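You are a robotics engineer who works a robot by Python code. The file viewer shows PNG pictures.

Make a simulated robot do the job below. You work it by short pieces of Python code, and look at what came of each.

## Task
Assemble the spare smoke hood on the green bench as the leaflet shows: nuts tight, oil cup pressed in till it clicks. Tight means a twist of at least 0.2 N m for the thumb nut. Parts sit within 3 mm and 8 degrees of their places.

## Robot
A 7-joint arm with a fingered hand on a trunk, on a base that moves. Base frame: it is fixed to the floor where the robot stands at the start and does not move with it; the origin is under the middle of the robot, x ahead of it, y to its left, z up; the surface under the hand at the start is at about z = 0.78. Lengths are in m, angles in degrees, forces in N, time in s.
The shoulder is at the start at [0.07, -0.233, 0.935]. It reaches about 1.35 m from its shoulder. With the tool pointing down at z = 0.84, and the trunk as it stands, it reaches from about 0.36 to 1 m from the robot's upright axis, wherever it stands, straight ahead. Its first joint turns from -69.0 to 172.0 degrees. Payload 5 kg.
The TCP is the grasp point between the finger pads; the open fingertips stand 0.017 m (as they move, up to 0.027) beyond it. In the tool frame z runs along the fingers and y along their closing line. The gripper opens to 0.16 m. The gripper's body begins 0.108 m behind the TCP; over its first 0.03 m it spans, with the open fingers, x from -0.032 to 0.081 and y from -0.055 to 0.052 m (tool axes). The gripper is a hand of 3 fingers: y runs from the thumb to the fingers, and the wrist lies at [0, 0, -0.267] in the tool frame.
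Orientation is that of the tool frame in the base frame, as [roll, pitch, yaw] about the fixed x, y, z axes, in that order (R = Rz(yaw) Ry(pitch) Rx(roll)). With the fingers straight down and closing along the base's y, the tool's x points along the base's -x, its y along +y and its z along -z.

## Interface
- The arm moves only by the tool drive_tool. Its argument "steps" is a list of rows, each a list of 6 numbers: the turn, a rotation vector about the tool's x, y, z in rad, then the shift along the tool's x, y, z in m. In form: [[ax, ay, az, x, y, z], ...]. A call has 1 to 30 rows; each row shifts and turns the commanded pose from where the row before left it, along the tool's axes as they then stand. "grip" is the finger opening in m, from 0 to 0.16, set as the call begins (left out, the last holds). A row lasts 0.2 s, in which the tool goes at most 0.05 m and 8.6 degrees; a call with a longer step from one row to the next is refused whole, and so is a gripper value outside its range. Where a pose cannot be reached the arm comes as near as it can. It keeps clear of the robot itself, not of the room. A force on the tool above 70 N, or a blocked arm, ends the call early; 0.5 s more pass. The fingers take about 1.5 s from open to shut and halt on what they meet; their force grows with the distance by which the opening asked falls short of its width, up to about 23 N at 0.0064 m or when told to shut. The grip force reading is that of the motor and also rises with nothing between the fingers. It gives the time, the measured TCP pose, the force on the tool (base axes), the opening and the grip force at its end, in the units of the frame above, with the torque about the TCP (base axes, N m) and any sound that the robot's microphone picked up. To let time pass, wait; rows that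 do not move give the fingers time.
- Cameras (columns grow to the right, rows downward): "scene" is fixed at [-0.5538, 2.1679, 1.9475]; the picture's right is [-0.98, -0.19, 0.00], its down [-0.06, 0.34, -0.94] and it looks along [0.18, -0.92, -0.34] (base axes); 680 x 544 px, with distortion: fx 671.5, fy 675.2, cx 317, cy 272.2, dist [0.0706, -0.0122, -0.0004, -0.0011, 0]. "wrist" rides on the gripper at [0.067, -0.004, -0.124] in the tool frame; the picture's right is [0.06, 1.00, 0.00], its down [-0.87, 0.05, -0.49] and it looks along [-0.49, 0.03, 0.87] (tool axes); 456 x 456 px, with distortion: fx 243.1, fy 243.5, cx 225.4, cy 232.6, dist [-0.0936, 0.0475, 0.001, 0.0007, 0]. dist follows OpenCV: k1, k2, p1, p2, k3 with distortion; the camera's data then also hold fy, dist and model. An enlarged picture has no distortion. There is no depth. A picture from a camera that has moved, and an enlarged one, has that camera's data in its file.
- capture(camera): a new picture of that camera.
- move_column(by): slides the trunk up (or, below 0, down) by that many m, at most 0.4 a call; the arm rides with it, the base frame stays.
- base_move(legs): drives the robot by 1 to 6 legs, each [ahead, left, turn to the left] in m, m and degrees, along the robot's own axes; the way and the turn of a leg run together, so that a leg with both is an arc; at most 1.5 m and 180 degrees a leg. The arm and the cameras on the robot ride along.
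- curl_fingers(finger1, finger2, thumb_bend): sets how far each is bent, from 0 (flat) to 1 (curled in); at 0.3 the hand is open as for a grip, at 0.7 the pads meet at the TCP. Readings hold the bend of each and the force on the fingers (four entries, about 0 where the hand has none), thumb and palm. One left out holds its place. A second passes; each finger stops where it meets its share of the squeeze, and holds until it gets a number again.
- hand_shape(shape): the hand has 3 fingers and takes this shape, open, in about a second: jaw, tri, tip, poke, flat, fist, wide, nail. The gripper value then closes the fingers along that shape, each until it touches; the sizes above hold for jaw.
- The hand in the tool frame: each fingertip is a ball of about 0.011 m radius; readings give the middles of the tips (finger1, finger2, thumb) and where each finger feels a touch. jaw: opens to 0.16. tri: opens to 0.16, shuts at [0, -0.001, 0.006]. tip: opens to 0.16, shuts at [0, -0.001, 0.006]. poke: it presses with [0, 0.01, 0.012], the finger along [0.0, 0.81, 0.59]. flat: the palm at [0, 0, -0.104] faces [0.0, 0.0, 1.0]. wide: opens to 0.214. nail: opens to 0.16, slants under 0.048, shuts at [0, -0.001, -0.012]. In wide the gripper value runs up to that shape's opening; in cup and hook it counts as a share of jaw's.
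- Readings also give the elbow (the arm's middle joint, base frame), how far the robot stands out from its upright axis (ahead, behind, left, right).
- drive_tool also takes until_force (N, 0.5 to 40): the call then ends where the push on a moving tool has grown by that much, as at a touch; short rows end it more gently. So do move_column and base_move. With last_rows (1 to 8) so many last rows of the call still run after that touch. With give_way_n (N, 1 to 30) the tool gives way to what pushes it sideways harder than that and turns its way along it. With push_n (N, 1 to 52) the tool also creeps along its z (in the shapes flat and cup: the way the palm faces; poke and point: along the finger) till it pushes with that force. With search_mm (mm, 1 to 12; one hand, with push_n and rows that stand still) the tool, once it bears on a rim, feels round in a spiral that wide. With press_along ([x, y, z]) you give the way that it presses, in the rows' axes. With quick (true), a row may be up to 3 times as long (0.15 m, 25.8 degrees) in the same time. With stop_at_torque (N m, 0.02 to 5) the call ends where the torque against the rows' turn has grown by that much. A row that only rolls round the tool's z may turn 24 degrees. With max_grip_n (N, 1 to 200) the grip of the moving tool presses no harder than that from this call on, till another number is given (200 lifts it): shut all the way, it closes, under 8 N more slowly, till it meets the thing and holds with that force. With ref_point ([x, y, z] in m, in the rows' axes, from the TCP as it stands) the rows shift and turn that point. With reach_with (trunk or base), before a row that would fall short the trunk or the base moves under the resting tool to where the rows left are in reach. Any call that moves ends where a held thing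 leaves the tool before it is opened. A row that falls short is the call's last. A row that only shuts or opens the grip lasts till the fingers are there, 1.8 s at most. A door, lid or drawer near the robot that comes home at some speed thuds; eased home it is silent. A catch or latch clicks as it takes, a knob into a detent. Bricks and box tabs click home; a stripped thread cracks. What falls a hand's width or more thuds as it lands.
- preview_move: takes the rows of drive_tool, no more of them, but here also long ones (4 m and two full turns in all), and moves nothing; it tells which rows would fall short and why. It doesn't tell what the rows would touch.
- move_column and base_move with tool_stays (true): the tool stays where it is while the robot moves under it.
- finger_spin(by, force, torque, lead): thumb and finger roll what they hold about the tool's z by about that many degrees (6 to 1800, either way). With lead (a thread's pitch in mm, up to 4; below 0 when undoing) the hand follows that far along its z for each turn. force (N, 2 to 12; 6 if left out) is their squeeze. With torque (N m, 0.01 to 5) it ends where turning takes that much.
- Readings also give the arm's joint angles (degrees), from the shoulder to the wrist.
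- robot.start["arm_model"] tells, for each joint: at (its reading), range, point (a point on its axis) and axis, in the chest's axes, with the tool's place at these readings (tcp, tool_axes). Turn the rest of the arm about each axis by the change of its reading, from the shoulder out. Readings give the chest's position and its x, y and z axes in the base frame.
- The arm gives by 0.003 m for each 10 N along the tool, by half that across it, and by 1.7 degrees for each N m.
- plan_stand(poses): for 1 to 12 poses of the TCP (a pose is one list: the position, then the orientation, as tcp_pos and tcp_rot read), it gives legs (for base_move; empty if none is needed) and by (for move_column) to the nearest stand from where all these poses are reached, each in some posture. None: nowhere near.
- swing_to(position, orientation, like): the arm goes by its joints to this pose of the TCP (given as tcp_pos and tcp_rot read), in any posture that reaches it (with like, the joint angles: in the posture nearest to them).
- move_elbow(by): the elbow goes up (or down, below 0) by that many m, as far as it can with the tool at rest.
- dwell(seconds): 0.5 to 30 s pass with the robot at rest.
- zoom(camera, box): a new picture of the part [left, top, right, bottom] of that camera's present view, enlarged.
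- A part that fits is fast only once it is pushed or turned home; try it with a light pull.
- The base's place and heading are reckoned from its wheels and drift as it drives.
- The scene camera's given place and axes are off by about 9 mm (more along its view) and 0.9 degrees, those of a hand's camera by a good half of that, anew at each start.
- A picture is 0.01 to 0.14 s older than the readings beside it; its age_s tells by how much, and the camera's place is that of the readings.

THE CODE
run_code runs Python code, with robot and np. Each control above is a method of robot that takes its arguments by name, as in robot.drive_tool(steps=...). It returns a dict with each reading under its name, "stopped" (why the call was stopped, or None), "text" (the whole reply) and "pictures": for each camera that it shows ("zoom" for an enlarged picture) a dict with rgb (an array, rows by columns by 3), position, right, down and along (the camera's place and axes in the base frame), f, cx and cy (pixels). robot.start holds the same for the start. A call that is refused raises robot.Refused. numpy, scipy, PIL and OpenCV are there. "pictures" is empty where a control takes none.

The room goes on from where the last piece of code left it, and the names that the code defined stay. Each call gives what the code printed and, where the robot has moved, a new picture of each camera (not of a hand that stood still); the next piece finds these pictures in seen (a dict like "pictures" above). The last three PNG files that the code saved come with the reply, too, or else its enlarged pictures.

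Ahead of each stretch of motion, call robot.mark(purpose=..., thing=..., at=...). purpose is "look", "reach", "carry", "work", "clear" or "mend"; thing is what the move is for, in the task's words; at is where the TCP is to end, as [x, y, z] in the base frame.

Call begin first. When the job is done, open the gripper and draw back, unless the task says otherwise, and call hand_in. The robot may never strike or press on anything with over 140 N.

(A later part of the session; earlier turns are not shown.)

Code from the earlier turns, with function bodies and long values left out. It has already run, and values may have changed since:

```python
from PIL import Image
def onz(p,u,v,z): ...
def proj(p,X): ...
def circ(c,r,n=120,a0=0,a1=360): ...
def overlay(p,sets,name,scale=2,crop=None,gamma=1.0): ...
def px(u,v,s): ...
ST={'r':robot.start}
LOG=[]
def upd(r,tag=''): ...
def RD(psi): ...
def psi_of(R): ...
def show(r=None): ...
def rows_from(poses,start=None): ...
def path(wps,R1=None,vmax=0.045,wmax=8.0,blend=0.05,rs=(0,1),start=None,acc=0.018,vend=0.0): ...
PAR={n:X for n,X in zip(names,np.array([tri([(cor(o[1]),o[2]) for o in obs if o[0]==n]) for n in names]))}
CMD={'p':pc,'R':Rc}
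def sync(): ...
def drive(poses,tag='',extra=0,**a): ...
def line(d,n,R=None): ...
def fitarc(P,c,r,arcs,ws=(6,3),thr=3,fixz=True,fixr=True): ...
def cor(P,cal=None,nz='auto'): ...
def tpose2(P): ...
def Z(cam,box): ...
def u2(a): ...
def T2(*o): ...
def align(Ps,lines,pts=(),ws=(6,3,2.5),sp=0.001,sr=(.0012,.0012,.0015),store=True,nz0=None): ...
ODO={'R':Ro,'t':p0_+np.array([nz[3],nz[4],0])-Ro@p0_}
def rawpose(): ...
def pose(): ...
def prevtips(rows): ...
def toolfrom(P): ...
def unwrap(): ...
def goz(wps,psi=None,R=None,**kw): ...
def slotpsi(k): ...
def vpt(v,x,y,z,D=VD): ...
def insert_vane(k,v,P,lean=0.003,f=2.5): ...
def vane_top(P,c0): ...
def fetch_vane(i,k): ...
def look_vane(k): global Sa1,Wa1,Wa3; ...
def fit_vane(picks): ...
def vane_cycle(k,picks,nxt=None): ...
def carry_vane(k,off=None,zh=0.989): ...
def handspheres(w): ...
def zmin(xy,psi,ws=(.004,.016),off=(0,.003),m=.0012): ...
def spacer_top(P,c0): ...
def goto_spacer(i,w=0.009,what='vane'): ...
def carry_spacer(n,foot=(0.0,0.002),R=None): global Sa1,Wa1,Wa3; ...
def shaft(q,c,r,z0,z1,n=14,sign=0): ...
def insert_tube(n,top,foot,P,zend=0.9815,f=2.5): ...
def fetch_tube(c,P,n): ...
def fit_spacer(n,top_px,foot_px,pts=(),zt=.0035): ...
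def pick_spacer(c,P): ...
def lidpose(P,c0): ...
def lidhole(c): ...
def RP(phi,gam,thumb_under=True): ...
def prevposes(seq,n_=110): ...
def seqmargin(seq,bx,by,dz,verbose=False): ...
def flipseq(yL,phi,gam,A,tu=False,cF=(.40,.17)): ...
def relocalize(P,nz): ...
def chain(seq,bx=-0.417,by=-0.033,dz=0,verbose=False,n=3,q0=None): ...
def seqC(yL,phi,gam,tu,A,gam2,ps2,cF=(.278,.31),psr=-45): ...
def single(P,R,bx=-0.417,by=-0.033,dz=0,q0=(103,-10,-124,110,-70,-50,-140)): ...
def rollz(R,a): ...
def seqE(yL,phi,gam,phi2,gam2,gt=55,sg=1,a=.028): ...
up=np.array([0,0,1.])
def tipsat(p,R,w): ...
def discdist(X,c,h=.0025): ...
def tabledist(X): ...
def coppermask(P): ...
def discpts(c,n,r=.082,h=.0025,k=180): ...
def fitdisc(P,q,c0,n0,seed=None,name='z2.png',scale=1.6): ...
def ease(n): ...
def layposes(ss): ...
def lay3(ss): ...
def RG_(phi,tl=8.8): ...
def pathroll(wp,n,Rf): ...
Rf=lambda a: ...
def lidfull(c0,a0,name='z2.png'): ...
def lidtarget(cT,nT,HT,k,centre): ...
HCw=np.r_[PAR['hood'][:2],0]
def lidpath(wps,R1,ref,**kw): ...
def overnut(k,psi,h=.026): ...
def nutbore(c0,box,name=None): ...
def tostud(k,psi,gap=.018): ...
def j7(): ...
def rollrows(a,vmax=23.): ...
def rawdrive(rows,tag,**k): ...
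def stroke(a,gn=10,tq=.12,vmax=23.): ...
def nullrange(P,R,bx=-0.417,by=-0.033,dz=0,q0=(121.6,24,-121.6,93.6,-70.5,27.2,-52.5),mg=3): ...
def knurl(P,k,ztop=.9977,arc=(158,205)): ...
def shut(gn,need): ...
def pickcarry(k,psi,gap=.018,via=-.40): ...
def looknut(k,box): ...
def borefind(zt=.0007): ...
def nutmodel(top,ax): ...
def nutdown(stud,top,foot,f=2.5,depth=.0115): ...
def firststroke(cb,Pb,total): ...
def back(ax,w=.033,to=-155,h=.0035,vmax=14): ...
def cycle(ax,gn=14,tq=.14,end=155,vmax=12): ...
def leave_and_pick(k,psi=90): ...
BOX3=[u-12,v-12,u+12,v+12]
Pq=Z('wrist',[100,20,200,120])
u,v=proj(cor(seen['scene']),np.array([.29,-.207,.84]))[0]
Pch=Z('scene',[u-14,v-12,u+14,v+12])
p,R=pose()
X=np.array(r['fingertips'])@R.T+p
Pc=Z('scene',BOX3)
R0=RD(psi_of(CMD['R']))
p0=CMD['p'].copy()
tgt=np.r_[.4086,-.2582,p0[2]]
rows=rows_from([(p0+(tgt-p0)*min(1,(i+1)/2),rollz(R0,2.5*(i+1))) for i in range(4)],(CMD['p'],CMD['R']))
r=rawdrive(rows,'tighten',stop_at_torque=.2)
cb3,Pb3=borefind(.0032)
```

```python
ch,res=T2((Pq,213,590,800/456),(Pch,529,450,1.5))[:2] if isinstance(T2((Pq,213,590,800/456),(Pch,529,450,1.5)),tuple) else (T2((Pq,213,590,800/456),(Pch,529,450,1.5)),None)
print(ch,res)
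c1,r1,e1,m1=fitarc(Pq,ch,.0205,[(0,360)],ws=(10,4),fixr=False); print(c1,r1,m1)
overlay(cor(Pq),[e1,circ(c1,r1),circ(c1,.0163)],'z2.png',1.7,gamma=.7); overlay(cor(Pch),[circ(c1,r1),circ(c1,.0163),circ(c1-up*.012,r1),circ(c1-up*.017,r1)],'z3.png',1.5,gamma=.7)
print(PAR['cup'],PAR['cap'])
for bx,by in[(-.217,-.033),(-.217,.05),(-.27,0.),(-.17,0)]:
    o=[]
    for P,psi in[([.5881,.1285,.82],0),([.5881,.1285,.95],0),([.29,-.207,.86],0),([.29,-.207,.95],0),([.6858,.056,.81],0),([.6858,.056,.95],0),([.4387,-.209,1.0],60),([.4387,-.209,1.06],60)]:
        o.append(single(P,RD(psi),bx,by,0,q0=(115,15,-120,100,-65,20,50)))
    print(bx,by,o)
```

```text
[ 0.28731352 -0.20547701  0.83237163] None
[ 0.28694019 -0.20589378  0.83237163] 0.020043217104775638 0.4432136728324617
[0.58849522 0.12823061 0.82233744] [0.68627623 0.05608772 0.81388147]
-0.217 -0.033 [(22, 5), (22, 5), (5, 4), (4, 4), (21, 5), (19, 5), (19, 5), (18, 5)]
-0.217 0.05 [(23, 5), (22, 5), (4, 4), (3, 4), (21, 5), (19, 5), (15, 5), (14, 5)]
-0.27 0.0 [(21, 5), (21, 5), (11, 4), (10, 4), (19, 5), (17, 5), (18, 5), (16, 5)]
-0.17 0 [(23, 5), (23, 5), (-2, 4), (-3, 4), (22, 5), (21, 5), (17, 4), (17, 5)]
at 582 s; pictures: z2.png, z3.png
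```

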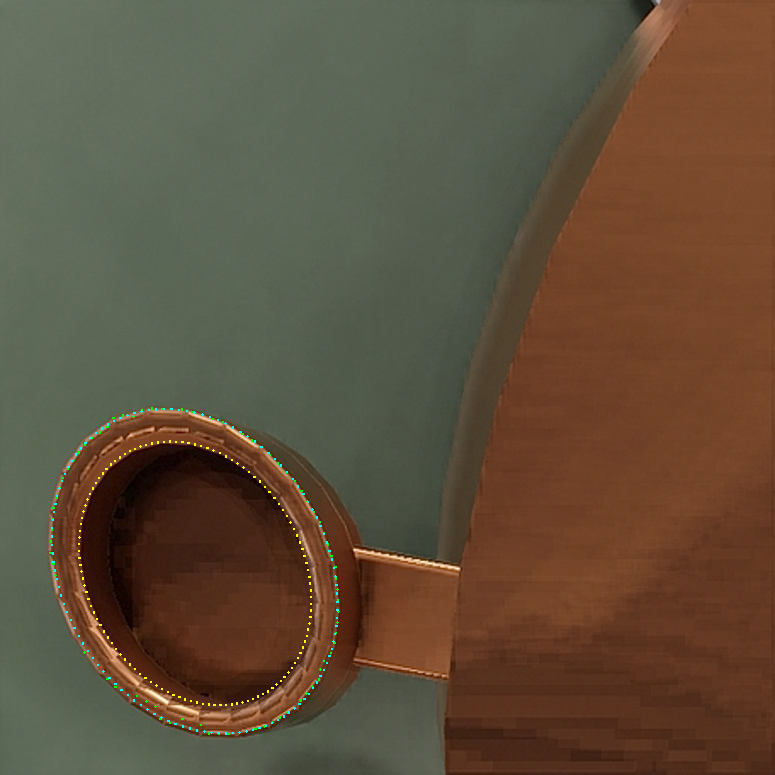

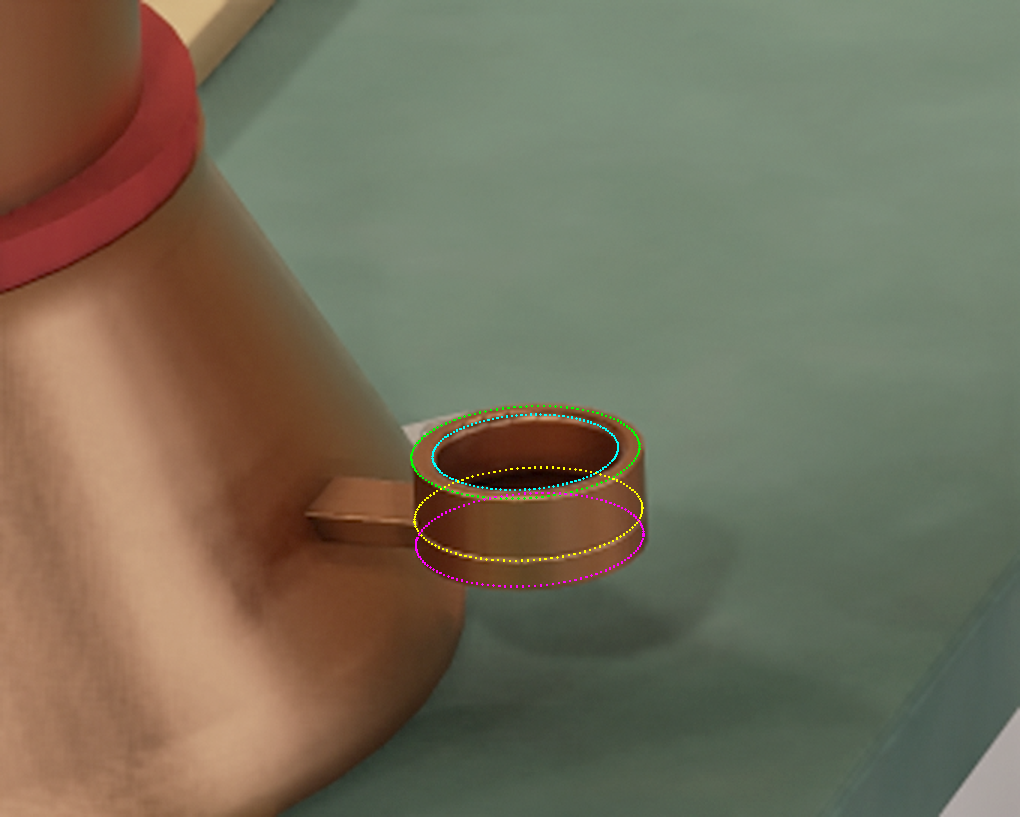

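```python
HOLD=np.array([.2867,-.2060,.8323]); CUP=np.array([.5883,.1284,.8226])
p0=CMD['p'].copy(); R0=CMD['R']
robot.mark(purpose='clear',thing='thumb nut',at=[0.404,-0.257,1.03])
r=drive([(p0+up*.001,R0),(p0+up*.003,R0),(p0+up*.008,R0),(p0+up*.018,rollz(R0,-4)),(p0+up*.03,rollz(R0,-11))],'release',grip=0.04)
if not r['stopped']:
    robot.mark(purpose='reach',thing='oil cup',at=[0.584,0.128,0.815])
    CMD['psi']=-85; unwrap()
    r=goz([[.42,-.16,1.05],[.44,.0,1.03],[.4533,.126,.875]],psi=0,grip=0.052,vmax=.044,acc=.012,blend=[.06,.09],rs=(0,.85))
if not r['stopped']:
    pb=CMD['p'].copy(); r=upd(robot.base_move(legs=[[0.135,0,0]]),'base'); show(); print(r['robot x, y, heading']); sync(); print(CMD['p'],psi_of(CMD['R']))
    Pz=Z('wrist',[150,110,310,270]); overlay(cor(Pz),[circ(CUP,.0155,60),circ(CUP-up*.042,.0155,60)],'z2.png',1.8,gamma=.8)
```

```text
t 585.2 pos [0.4051, -0.2576, 1.0311] rot [-179.9, -0.2, 95.1] F [-0.1, -0.4, 0.4] T [0.0, -0.01, 0.0] w 0.0399 gf 0.0 stopped None
   tips [[0.0151, 0.0312, 0.0065], [-0.0154, 0.0298, 0.0057], [0.0006, -0.0318, 0.0047]] ff [0.1, 0.0, 0.1, 0.0, 0.0, 0.0] q [124.9, 31.3, -123.5, 94.6, -74.0, 28.0, 143.5] {"joints allow a turn about the tool's z of": [30.0, -320.0], 'stops so far': '1, the hardest at 73 N'}
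   cmd [ 0.4087 -0.2582  1.0307] psi -84.9
t 589.7 pos [0.4486, 0.1267, 0.8752] rot [179.9, -0.1, -179.8] F [0.0, -0.3, 0.2] T [0.0, 0.01, -0.01] w 0.051 gf 0.0 stopped None
   tips [[0.0148, 0.0363, 0.0062], [-0.0145, 0.0356, 0.0071], [-0.0008, -0.0382, 0.0054]] ff [0.1, 0.1, 0.0, 0.0, 0.0, 0.0] q [112.2, -4.6, -126.6, 72.5, -58.9, 32.0, 78.7] {"joints allow a turn about the tool's z of": [100.0, -260.0], 'stops so far': '1, the hardest at 73 N'}
   cmd [0.4533 0.126  0.875 ] psi 0.0
t 591.7 pos [0.5868, 0.1262, 0.8753] rot [179.9, -0.1, -179.9] F [0.3, -0.2, -0.3] T [-0.03, -0.02, 0.0] w 0.051 gf 0.1 stopped None
   tips [[0.0148, 0.0363, 0.0062], [-0.0145, 0.0356, 0.0071], [-0.0008, -0.0382, 0.0054]] ff [0.0, 0.0, 0.1, 0.0, 0.1, 0.1] q [112.2, -4.6, -126.6, 72.4, -58.9, 32.0, 78.7] {'stops so far': '1, the hardest at 73 N'}
[-0.278, -0.0333, -0.1]
[0.59091322 0.12548338 0.87574102] -0.006011415233345474
at 592 s; pictures: scene, wrist, z2.png
```

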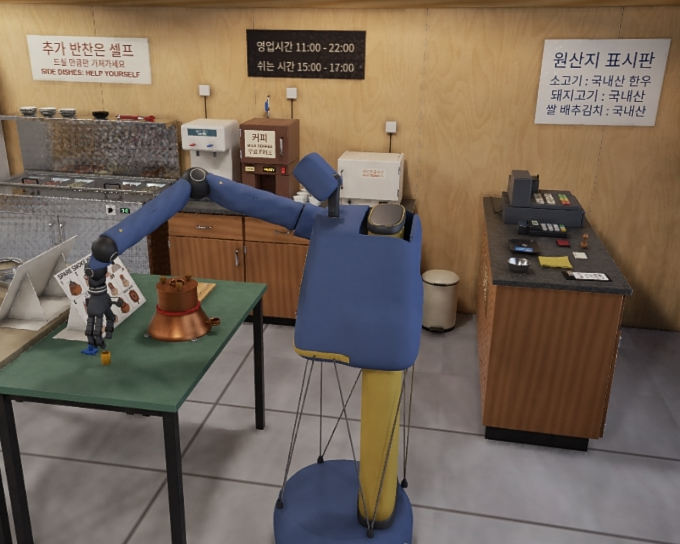

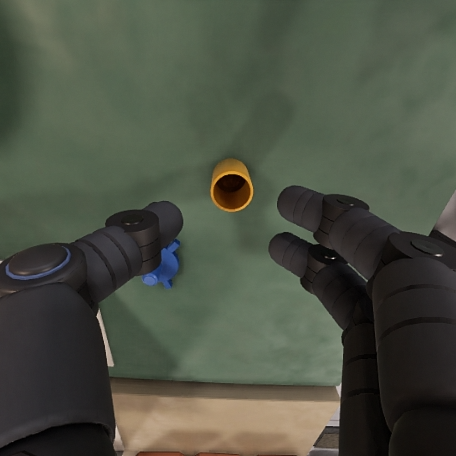

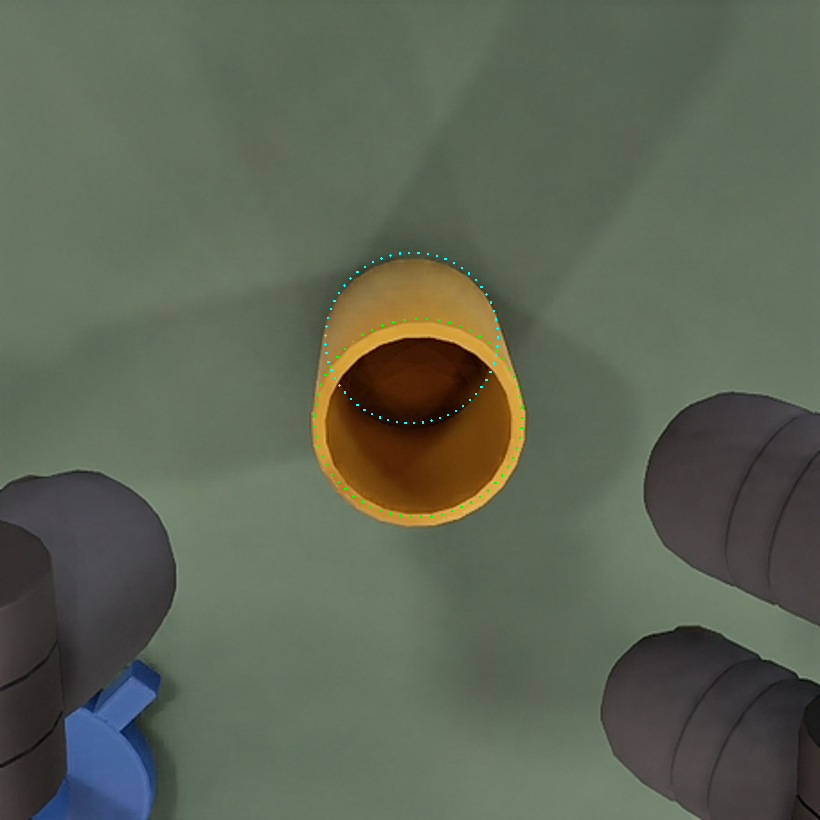

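```python
cc,rc,e,m=fitarc(Pz,CUP+[.001,0,0],.016,[(-80,80),(100,260)],ws=(6,3),fixr=False); print(cc,rc,m); pt,Rt=tpose2(Pz)
T=cc-RD(0)@np.array([0,.002,0])+(CMD['p']-pt); T[2]=.8195+(CMD['p']-pt)[2]
ps=path([T+up*.03,T],RD(0),start=(CMD['p'],CMD['R']),vmax=.02,acc=.007,blend=.02)
r=drive(ps,'down',grip=0.048)
if not r['stopped']:
    r=shut(15,9)
    pt,Rt=pose(); Pz=Z('wrist',[180,165,290,275]); c2,r2,e,m=fitarc(Pz,cc,.014,[(0,360)],ws=(8,3),fixr=False); pt,Rt=tpose2(Pz); print(c2,r2,m,Rt.T@(c2-pt))
    overlay(cor(Pz),[e,circ(c2,.016,60),circ(c2-up*.042,.016,60)],'z2.png',1.8,gamma=.8)
```

```text
[0.58937745 0.128487   0.8226    ] 0.01599166422643614 0.1731169177937557
t 593.1 pos [0.5821, 0.1257, 0.8179] rot [179.9, -0.1, -179.9] F [-0.8, -0.8, 0.3] T [-0.02, 0.0, 0.03] w 0.0473 gf 0.1 stopped None
   tips [[0.015, 0.0338, 0.0055], [-0.0153, 0.0343, 0.0056], [0.0001, -0.0345, 0.0054]] ff [0.1, 0.0, 0.0, 0.0, 0.0, 0.0] q [108.1, -4.8, -126.9, 72.0, -57.8, 28.3, 79.0] {"joints allow a turn about the tool's z of": [100.0, -260.0], 'stops so far': '1, the hardest at 73 N'}
   cmd [0.5887 0.1264 0.8193] psi 0.0
close t 594.6 pos [0.5822, 0.1258, 0.8179] rot [179.9, -0.1, -179.9] F [0.1, -0.1, 0.3] T [0.0, -0.03, 0.04] w 0.0226 ff [3.0, 4.5, 0.0, 0.0, 8.1, 0.0] q [-57.8, 28.3, 79.0] stopped None {'mean force': [0.11, 0.15, 0.06], "joints allow a turn about the tool's z of": [100.0, -260.0], 'stops so far': '1, the hardest at 73 N'}
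wait t 595.2 pos [0.5821, 0.1258, 0.818] rot [179.9, -0.1, -179.9] F [-0.1, 0.9, 0.1] T [-0.02, 0.02, 0.01] w 0.0225 ff [3.6, 5.3, 0.0, 0.0, 9.7, 0.1] q [-57.8, 28.3, 79.0] stopped None {'mean force': [-0.19, -0.24, -0.49], "joints allow a turn about the tool's z of": [100.0, -260.0], 'stops so far': '1, the hardest at 73 N'}
[0.58992879 0.12863986 0.8226    ] 0.01395543875797289 0.2980806057596681 [-0.0018773   0.00296572 -0.00332122]
at 595 s; pictures: scene, wrist, z2.png
```

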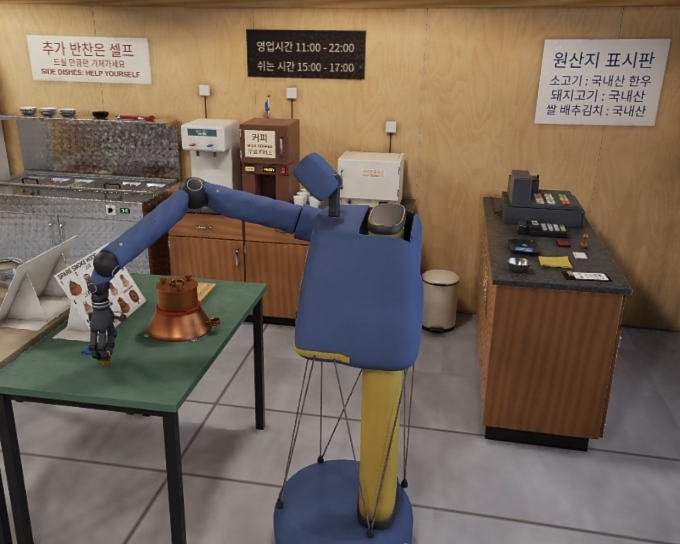

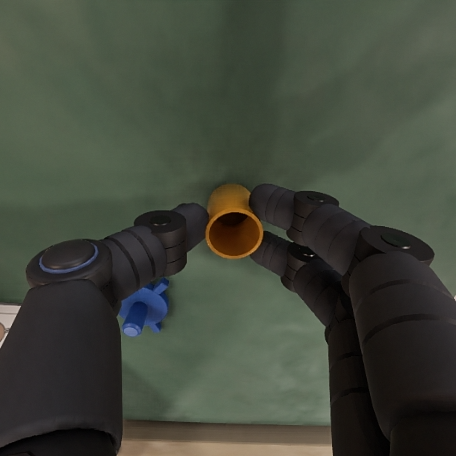

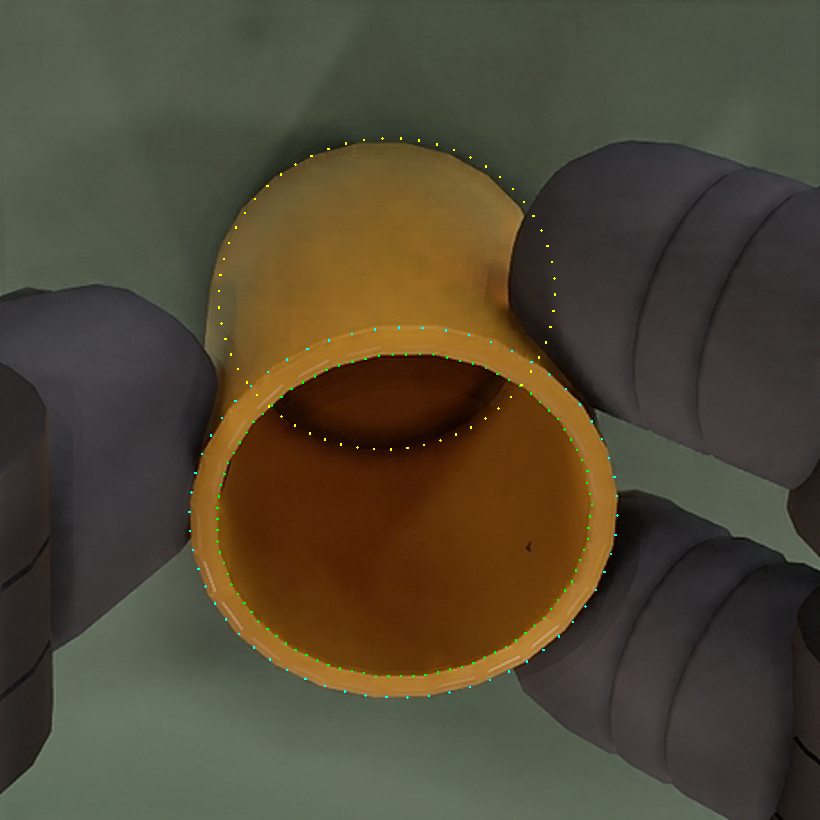

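```python
Pcap=Z('wrist',[105,265,185,345]); Image.fromarray(Pcap['rgb']).resize((912,912),Image.BICUBIC).save('h0.png')
cupT=Rt.T@(c2-pt)
T=HOLD+[.001,0,0]+up*(.042+.022)-RD(0)@cupT
robot.mark(purpose='carry',thing='oil cup',at=[float(v) for v in (T-up*.034-ODO['t']).round(3)])
r=goz([CMD['p']+up*.07,[.30,-.01,.915],[T[0],-.17,.91],T],psi=0,vmax=.042,acc=.009,blend=[.05,.11,.03])
pt,Rt=pose(); Pz=Z('wrist',[175,140,300,265]); c2,r2,e,m=fitarc(Pz,pt+Rt@cupT,.014,[(0,360)],ws=(8,3),fixr=False); pt,Rt=tpose2(Pz); print(c2,r2,m,Rt.T@(c2-pt))
overlay(cor(Pz),[e,circ(c2,.016,60),circ(c2-up*.042,.016,60),circ(HOLD,.02,60),circ(HOLD,.0163,60)],'z2.png',2,gamma=.8)
u,v=proj(cor(seen['scene']),HOLD+up*.03)[0]; BOX4=[u-15,v-15,u+15,v+15]; Pc=Z('scene',BOX4); overlay(cor(Pc),[circ(c2,.016,60),circ(c2-up*.042,.016,60),circ(HOLD,.02,60)],'z3.png',1.5,gamma=.7)
```

```text
t 599.6 pos [0.2814, -0.2083, 0.892] rot [179.9, -0.1, -179.9] F [0.4, -0.5, -0.4] T [-0.01, 0.02, -0.01] w 0.0215 gf 14.8 stopped None
   tips [[0.0148, 0.0195, 0.0067], [-0.0151, 0.0225, 0.007], [0.0001, -0.0221, 0.0054]] ff [5.6, 7.9, 0.1, 0.0, 13.5, 0.0] q [123.8, 37.0, -125.5, 133.2, -62.4, 10.3, 90.3] {'touch': [[0.0092, 0.0144, 0.0052], [-0.0108, 0.0164, 0.0062], [-0.0003, -0.0131, 0.0045]], "joints allow a turn about the tool's z of": [80.0, -260.0], 'stops so far': '1, the hardest at 73 N'}
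   cmd [ 0.2858 -0.209   0.893 ] psi 0.0
[ 0.2877484  -0.20541373  0.89532311] 0.013834307264549326 0.7815201670437928 [-0.00230558  0.00313905 -0.00259785]
at 600 s; pictures: scene, wrist, h0.png, z2.png, z3.png
```

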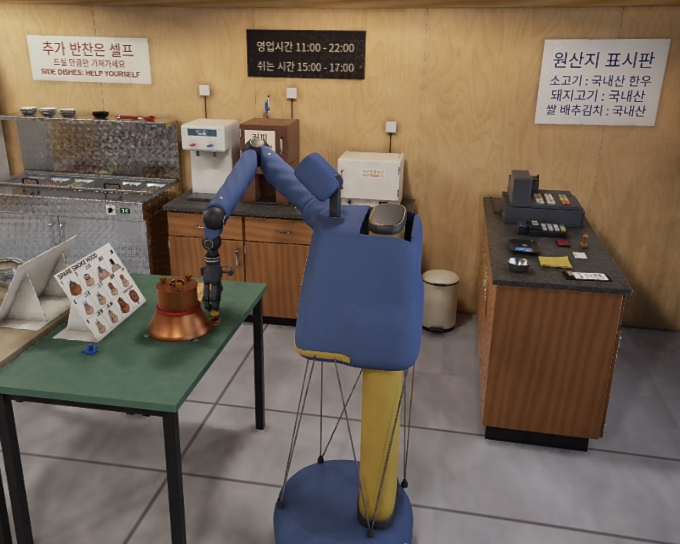

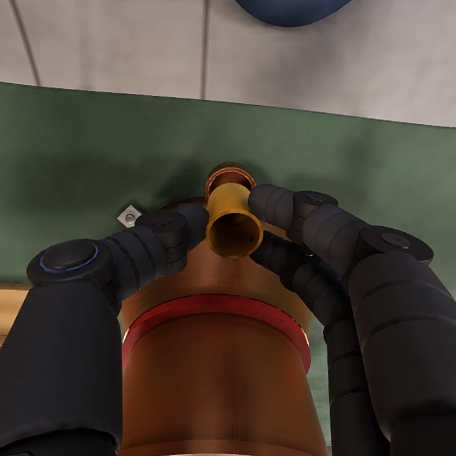

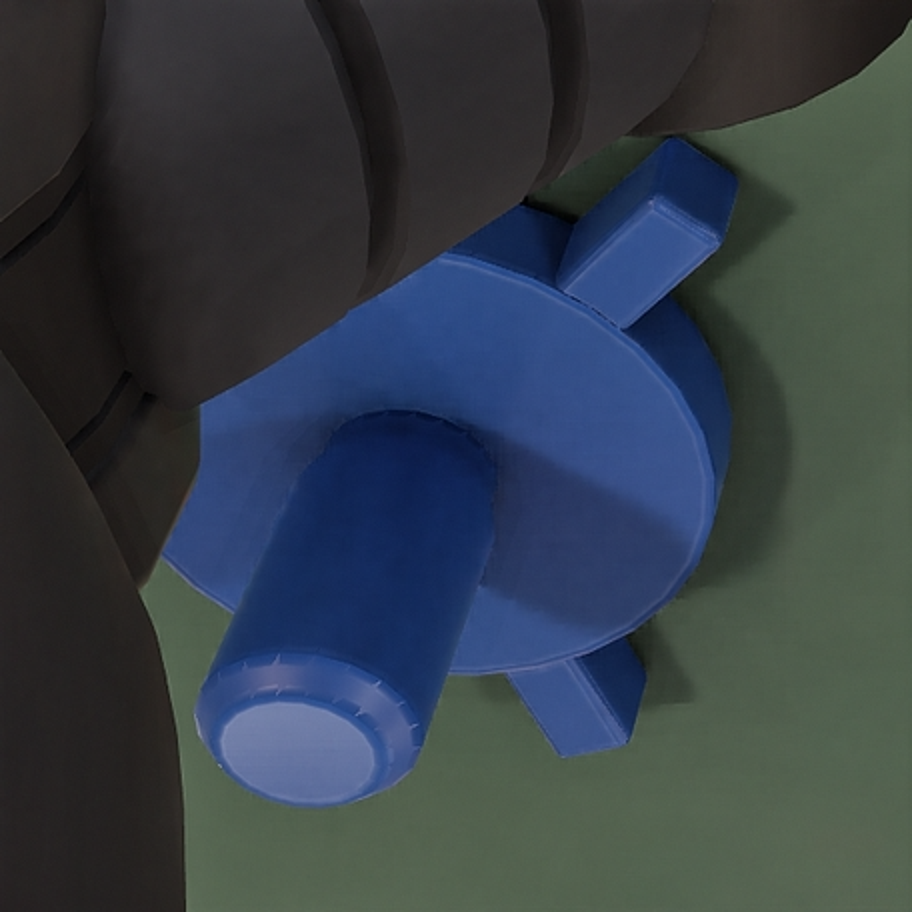

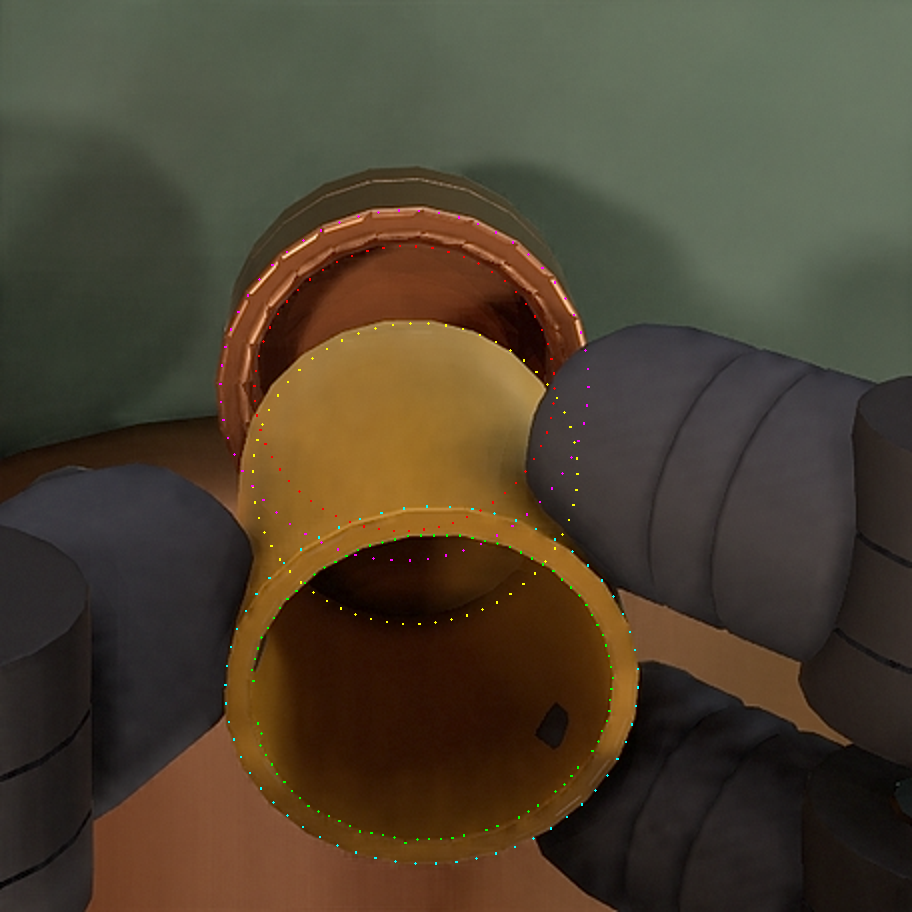

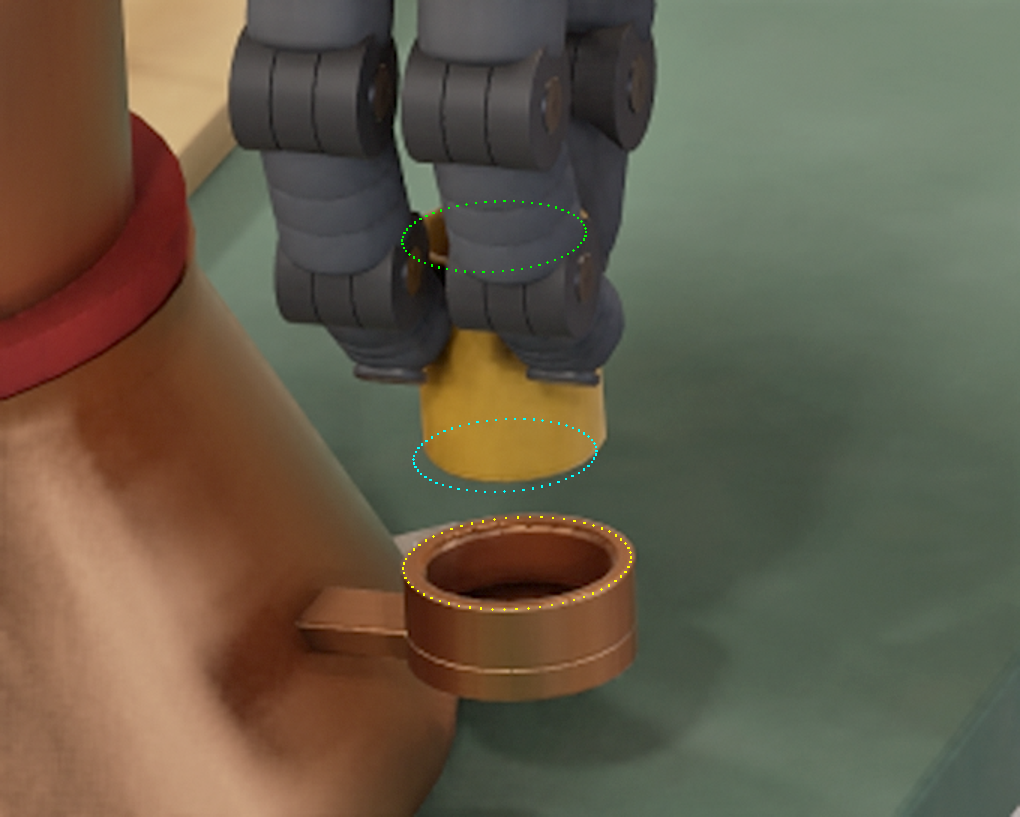

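```python
p0=CMD['p'].copy(); R=CMD['R']; z0=p0[2]-.0215
ps=[(np.r_[p0[0]-.0002,p0[1],z],R) for z in (p0[2]-.004,p0[2]-.009,p0[2]-.014,z0+.003,z0,z0-.0025)]+[(np.r_[p0[0]-.0004,p0[1]-.0005,z],R) for z in (z0-.005,z0-.0075,z0-.01,z0-.0125)]
r=drive(ps,'cupdown',until_force=4); print('depth',z0-CMD['p'][2]); print(r['text'][-300:])
Pc=Z('scene',BOX4); Image.fromarray((255*(Pc['rgb']/255.)**.7).astype(np.uint8)).resize((1020,818),Image.BICUBIC).save('z3.png')
Pz=Z('wrist',[175,140,300,265]); Image.fromarray((255*(Pz['rgb']/255.)**.8).astype(np.uint8)).resize((800,800),Image.BICUBIC).save('z2.png')
```

```text
t 602.5 pos [0.2809, -0.208, 0.8588] rot [179.8, -0.1, -179.9] F [-0.7, 1.8, -0.1] T [0.13, -0.07, -0.01] w 0.0215 gf 14.5 stopped stopped in row 10: the force on the tool changed by as much as was asked; the commanded pose now lies on the row's line, as far along as the tool got
   tips [[0.0148, 0.0195, 0.0067], [-0.0146, 0.0232, 0.0063], [0.0001, -0.0221, 0.0054]] ff [6.3, 8.5, 0.0, 0.1, 13.2, 0.0] q [120.3, 36.8, -126.3, 132.8, -61.6, 6.4, 89.9] {'touch': [[0.0094, 0.0139, 0.0065], [-0.0102, 0.0162, 0.0063], [-0.0003, -0.013, 0.0056]], "joints allow a turn about the tool's z of": [80.0, -260.0], 'heard': 'snap', 'stops so far': '1, the hardest at 73 N', 'stopped in row 10': "the force on the tool changed by as much as was asked; the commanded pose now lies on the row's line, as far along as the tool got"}
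   cmd [ 0.2854 -0.2092  0.859 ] psi -0.0
depth 0.01244626112516356
-0.0396, 1.2004]
chest axes: [[1.0, 0.0005, -0.0039], [-0.0005, 1.0, 0.0036], [0.0039, -0.0036, 1.0]]
heard: snap
stops so far: 1, the hardest at 73 N
stopped in row 10: the force on the tool changed by as much as was asked; the commanded pose now lies on the row's line, as far along as the tool got
at 602 s; pictures: scene, wrist, z3.png, z2.png
```

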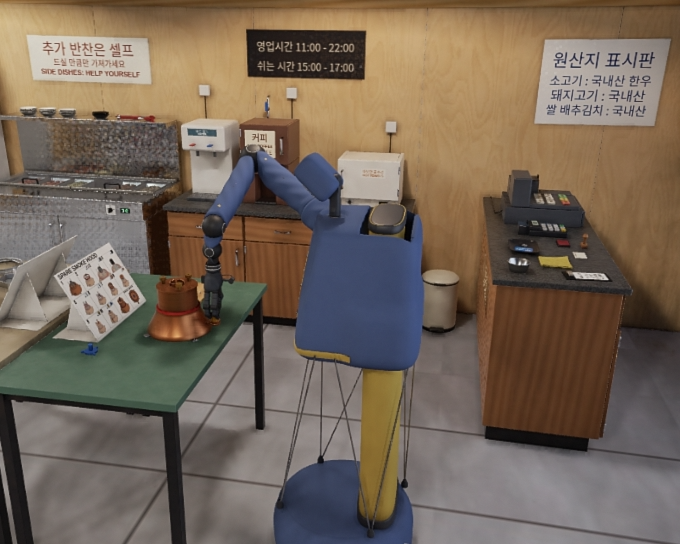

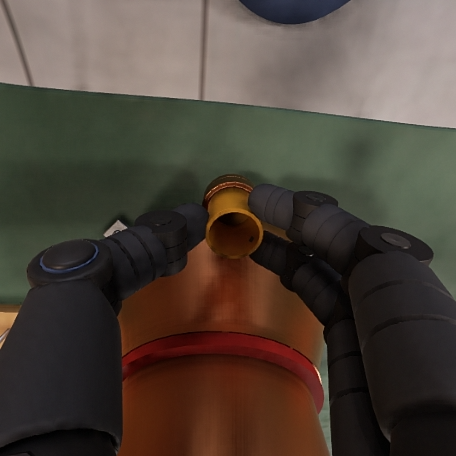

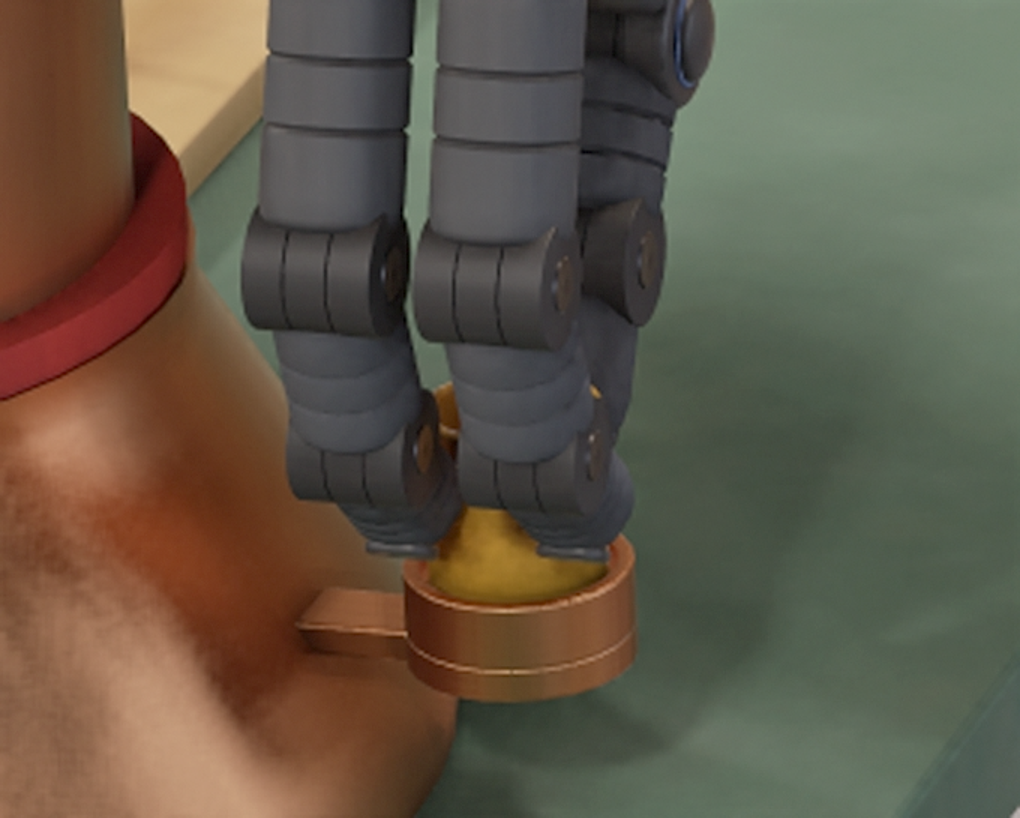

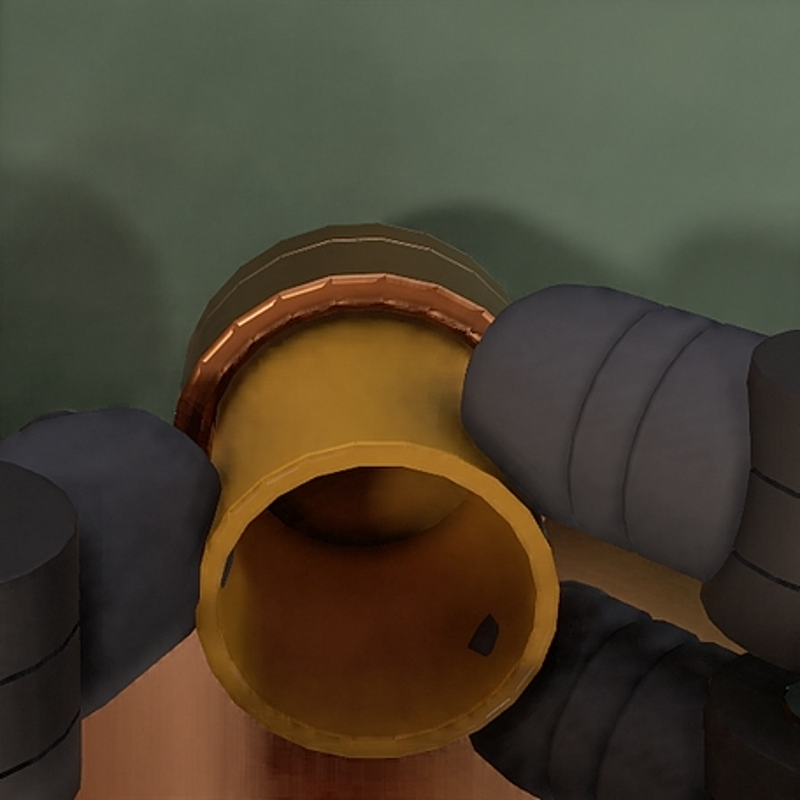

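```python
print([(t,x['time_s'],x['heard']) for t,x in LOG if 'heard' in x])
robot.mark(purpose='work',thing='oil cup',at=[0.281,-0.208,0.86])
r=drive(line([0,0,.0015],1),'pull',extra=4)
```

```text
[('', 245.8, 'thud'), ('cupdown', 602.5, 'snap')]
t 603.5 pos [0.281, -0.208, 0.8591] rot [179.8, -0.1, -179.8] F [-2.2, 0.5, -4.1] T [0.08, -0.03, 0.0] w 0.0216 gf 14.8 stopped None
   tips [[0.0148, 0.0195, 0.0067], [-0.0146, 0.0232, 0.0063], [0.0001, -0.0221, 0.0054]] ff [6.3, 7.9, 0.1, 0.0, 12.2, 0.1] q [120.4, 36.7, -126.3, 132.8, -61.7, 6.6, 89.9] {'mean force': [-2.69, 1.48, -3.95], 'touch': [[0.0092, 0.0134, 0.006], [-0.0112, 0.0156, 0.0053], [0.0, -0.0129, 0.0052]], "joints allow a turn about the tool's z of": [80.0, -260.0], 'stops so far': '1, the hardest at 73 N'}
   cmd [ 0.2854 -0.2092  0.8605] psi -0.0
at 604 s; pictures: scene, wrist
```

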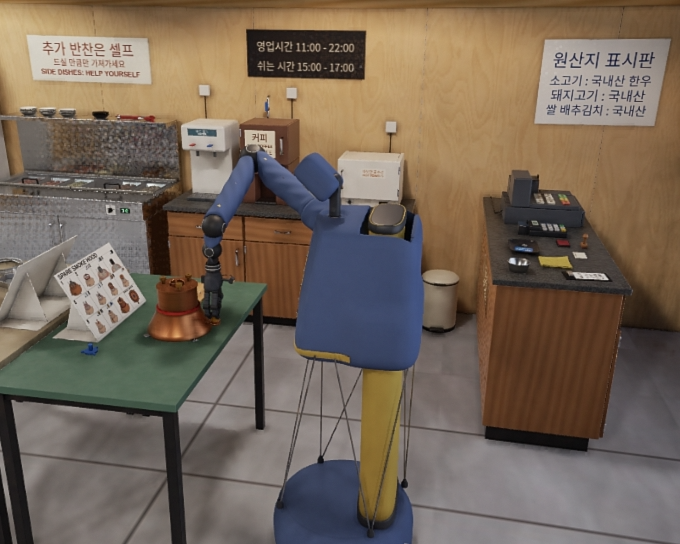

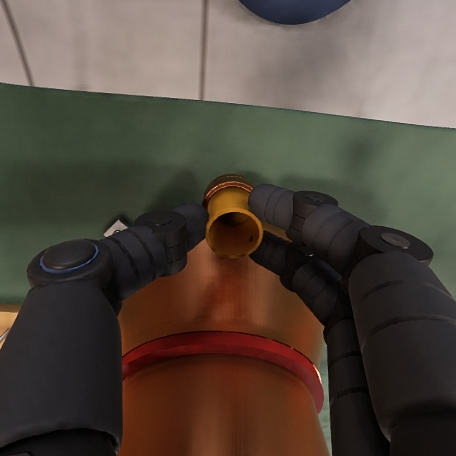

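```python
q=cor(Pcap)
kt=onz(q,*px(297,748,2),.814); print('knob top',kt.round(4))
for z in (.788,.789):
    A=np.array([onz(q,*px(u,v,2),z) for u,v in((655,197),(724,238),(562,285),(622,327),(561,757),(627,742))]); m1=A[:2].mean(0); m2=A[4:].mean(0)
    cd,rd,e,m=fitarc(Pcap,np.r_[kt[:2],z],.023,[(20,130)],ws=(12,5),fixr=True)
    print(z,'disc',cd.round(4),'lug1',np.linalg.norm((m1-cd)[:2]).round(4),np.degrees(np.arctan2(*(m1-cd)[1::-1])).round(1),'w',np.linalg.norm(A[0]-A[1]).round(4),'lug2',np.linalg.norm((m2-cd)[:2]).round(4),np.degrees(np.arctan2(*(m2-cd)[1::-1])).round(1),np.linalg.norm(A[4]-A[5]).round(4))
b=onz(q,*px(738,180,2),.781); print('lug bottom corner',b.round(4),'top corner at z .788/.789',onz(q,*px(724,238,2),.788).round(4),onz(q,*px(724,238,2),.789).round(4))
u,v=proj(cor(seen['scene']),np.array([.80,-.25,.90]))[0]
Pl_=Z('scene',[85,280,150,345]); Image.fromarray(Pl_['rgb']).resize((1020,818),Image.BICUBIC).save('z3.png')
```

```text
knob top [0.6878 0.0551 0.814 ]
0.788 disc [0.6882 0.0564 0.788 ] lug1 0.036 141.2 w 0.0062 lug2 0.0345 18.4 0.0062
0.789 disc [0.6871 0.0566 0.789 ] lug1 0.0359 141.0 w 0.0061 lug2 0.0344 18.6 0.0062
lug bottom corner [0.6624 0.0811 0.781 ] top corner at z .788/.789 [0.662  0.0814 0.788 ] [0.6611 0.0817 0.789 ]
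at 604 s; pictures: z3.png
```

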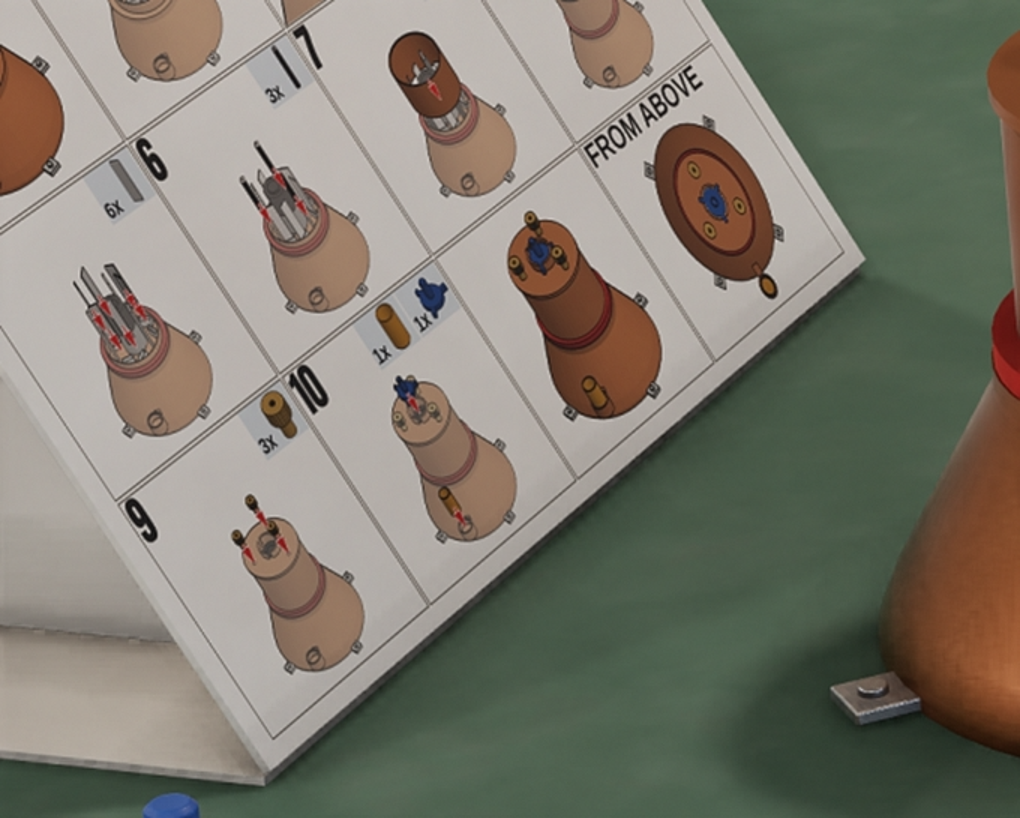

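```python
p0=CMD['p'].copy(); R0=CMD['R']
robot.mark(purpose='clear',thing='oil cup',at=[0.281,-0.208,0.895])
r=drive([(p0-up*.001,R0),(p0-up*.001,R0),(p0+up*.003,R0),(p0+up*.014,R0),(p0+up*.03,R0)],'release',grip=0.046)
CAP=np.array([.6878,.0558,.814])
if not r['stopped']:
    robot.mark(purpose='reach',thing='blue cap',at=[0.684,0.053,0.814])
    T=CAP+up*.034-RD(20)@np.array([0,.004,0]); CMD['psi']=0; unwrap()
    r=goz([[.285,-.17,.915],[.30,.03,.92],T+[-.03,.01,.045],T],psi=20,grip=0.034,vmax=.044,acc=.012,blend=[.03,.12,.06],rs=(.35,.9))
    Pz=Z('wrist',[160,120,300,260]); pt,Rt=tpose2(Pz)
    def capmodel(c,a,zb):  # c: xy, a: lug angle, zb: underside height
        L=[]
        for k in range(3):
            d=u2(np.radians(a+120*k)); n_=np.cross(up,d); o=np.r_[c[:2],zb+.007]
            L+=[o+d*s+n_*w for s in np.linspace(.023,.0355,8) for w in(-.003,.003)]+[o+d*.0355+n_*w for w in np.linspace(-.003,.003,5)]
        return [circ(np.r_[c[:2],zb+.007],.023,80),np.array(L),circ(np.r_[c[:2],zb+.033],.005,30)]
    overlay(cor(Pz),capmodel(CAP,20,.781),'z2.png',2,gamma=.8)
    Pc=Z('scene',BOX4); Image.fromarray(Pc['rgb']).save('z3.png')
```

```text
t 605.5 pos [0.2809, -0.21, 0.8888] rot [179.9, -0.1, -179.9] F [-0.6, 1.0, 0.0] T [-0.01, -0.02, 0.03] w 0.0441 gf 0.0 stopped None
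   tips [[0.015, 0.0352, 0.0065], [-0.015, 0.034, 0.0078], [-0.0002, -0.0343, 0.0054]] ff [0.1, 0.1, 0.1, 0.0, 0.0, 0.1] q [122.9, 37.5, -124.7, 133.2, -63.3, 9.8, 90.0] {"joints allow a turn about the tool's z of": [80.0, -260.0], 'stops so far': '1, the hardest at 73 N'}
   cmd [ 0.2854 -0.2092  0.8905] psi -0.0
t 609.5 pos [0.6838, 0.0546, 0.8473] rot [179.6, 0.0, -159.7] F [0.0, 0.1, -0.6] T [0.03, -0.04, 0.02] w 0.0329 gf 0.0 stopped None
   tips [[0.0153, 0.0275, 0.006], [-0.0146, 0.0278, 0.0071], [0.0005, -0.0286, 0.0048]] ff [0.1, 0.1, 0.0, 0.0, 0.1, 0.1] q [105.9, -4.0, -128.7, 56.3, -63.6, 34.6, 42.8] {"joints allow a turn about the tool's z of": [140.0, -230.0], 'stops so far': '1, the hardest at 73 N'}
   cmd [0.6892 0.052  0.848 ] psi 20.0
at 609 s; pictures: scene, wrist, z2.png, z3.png
```

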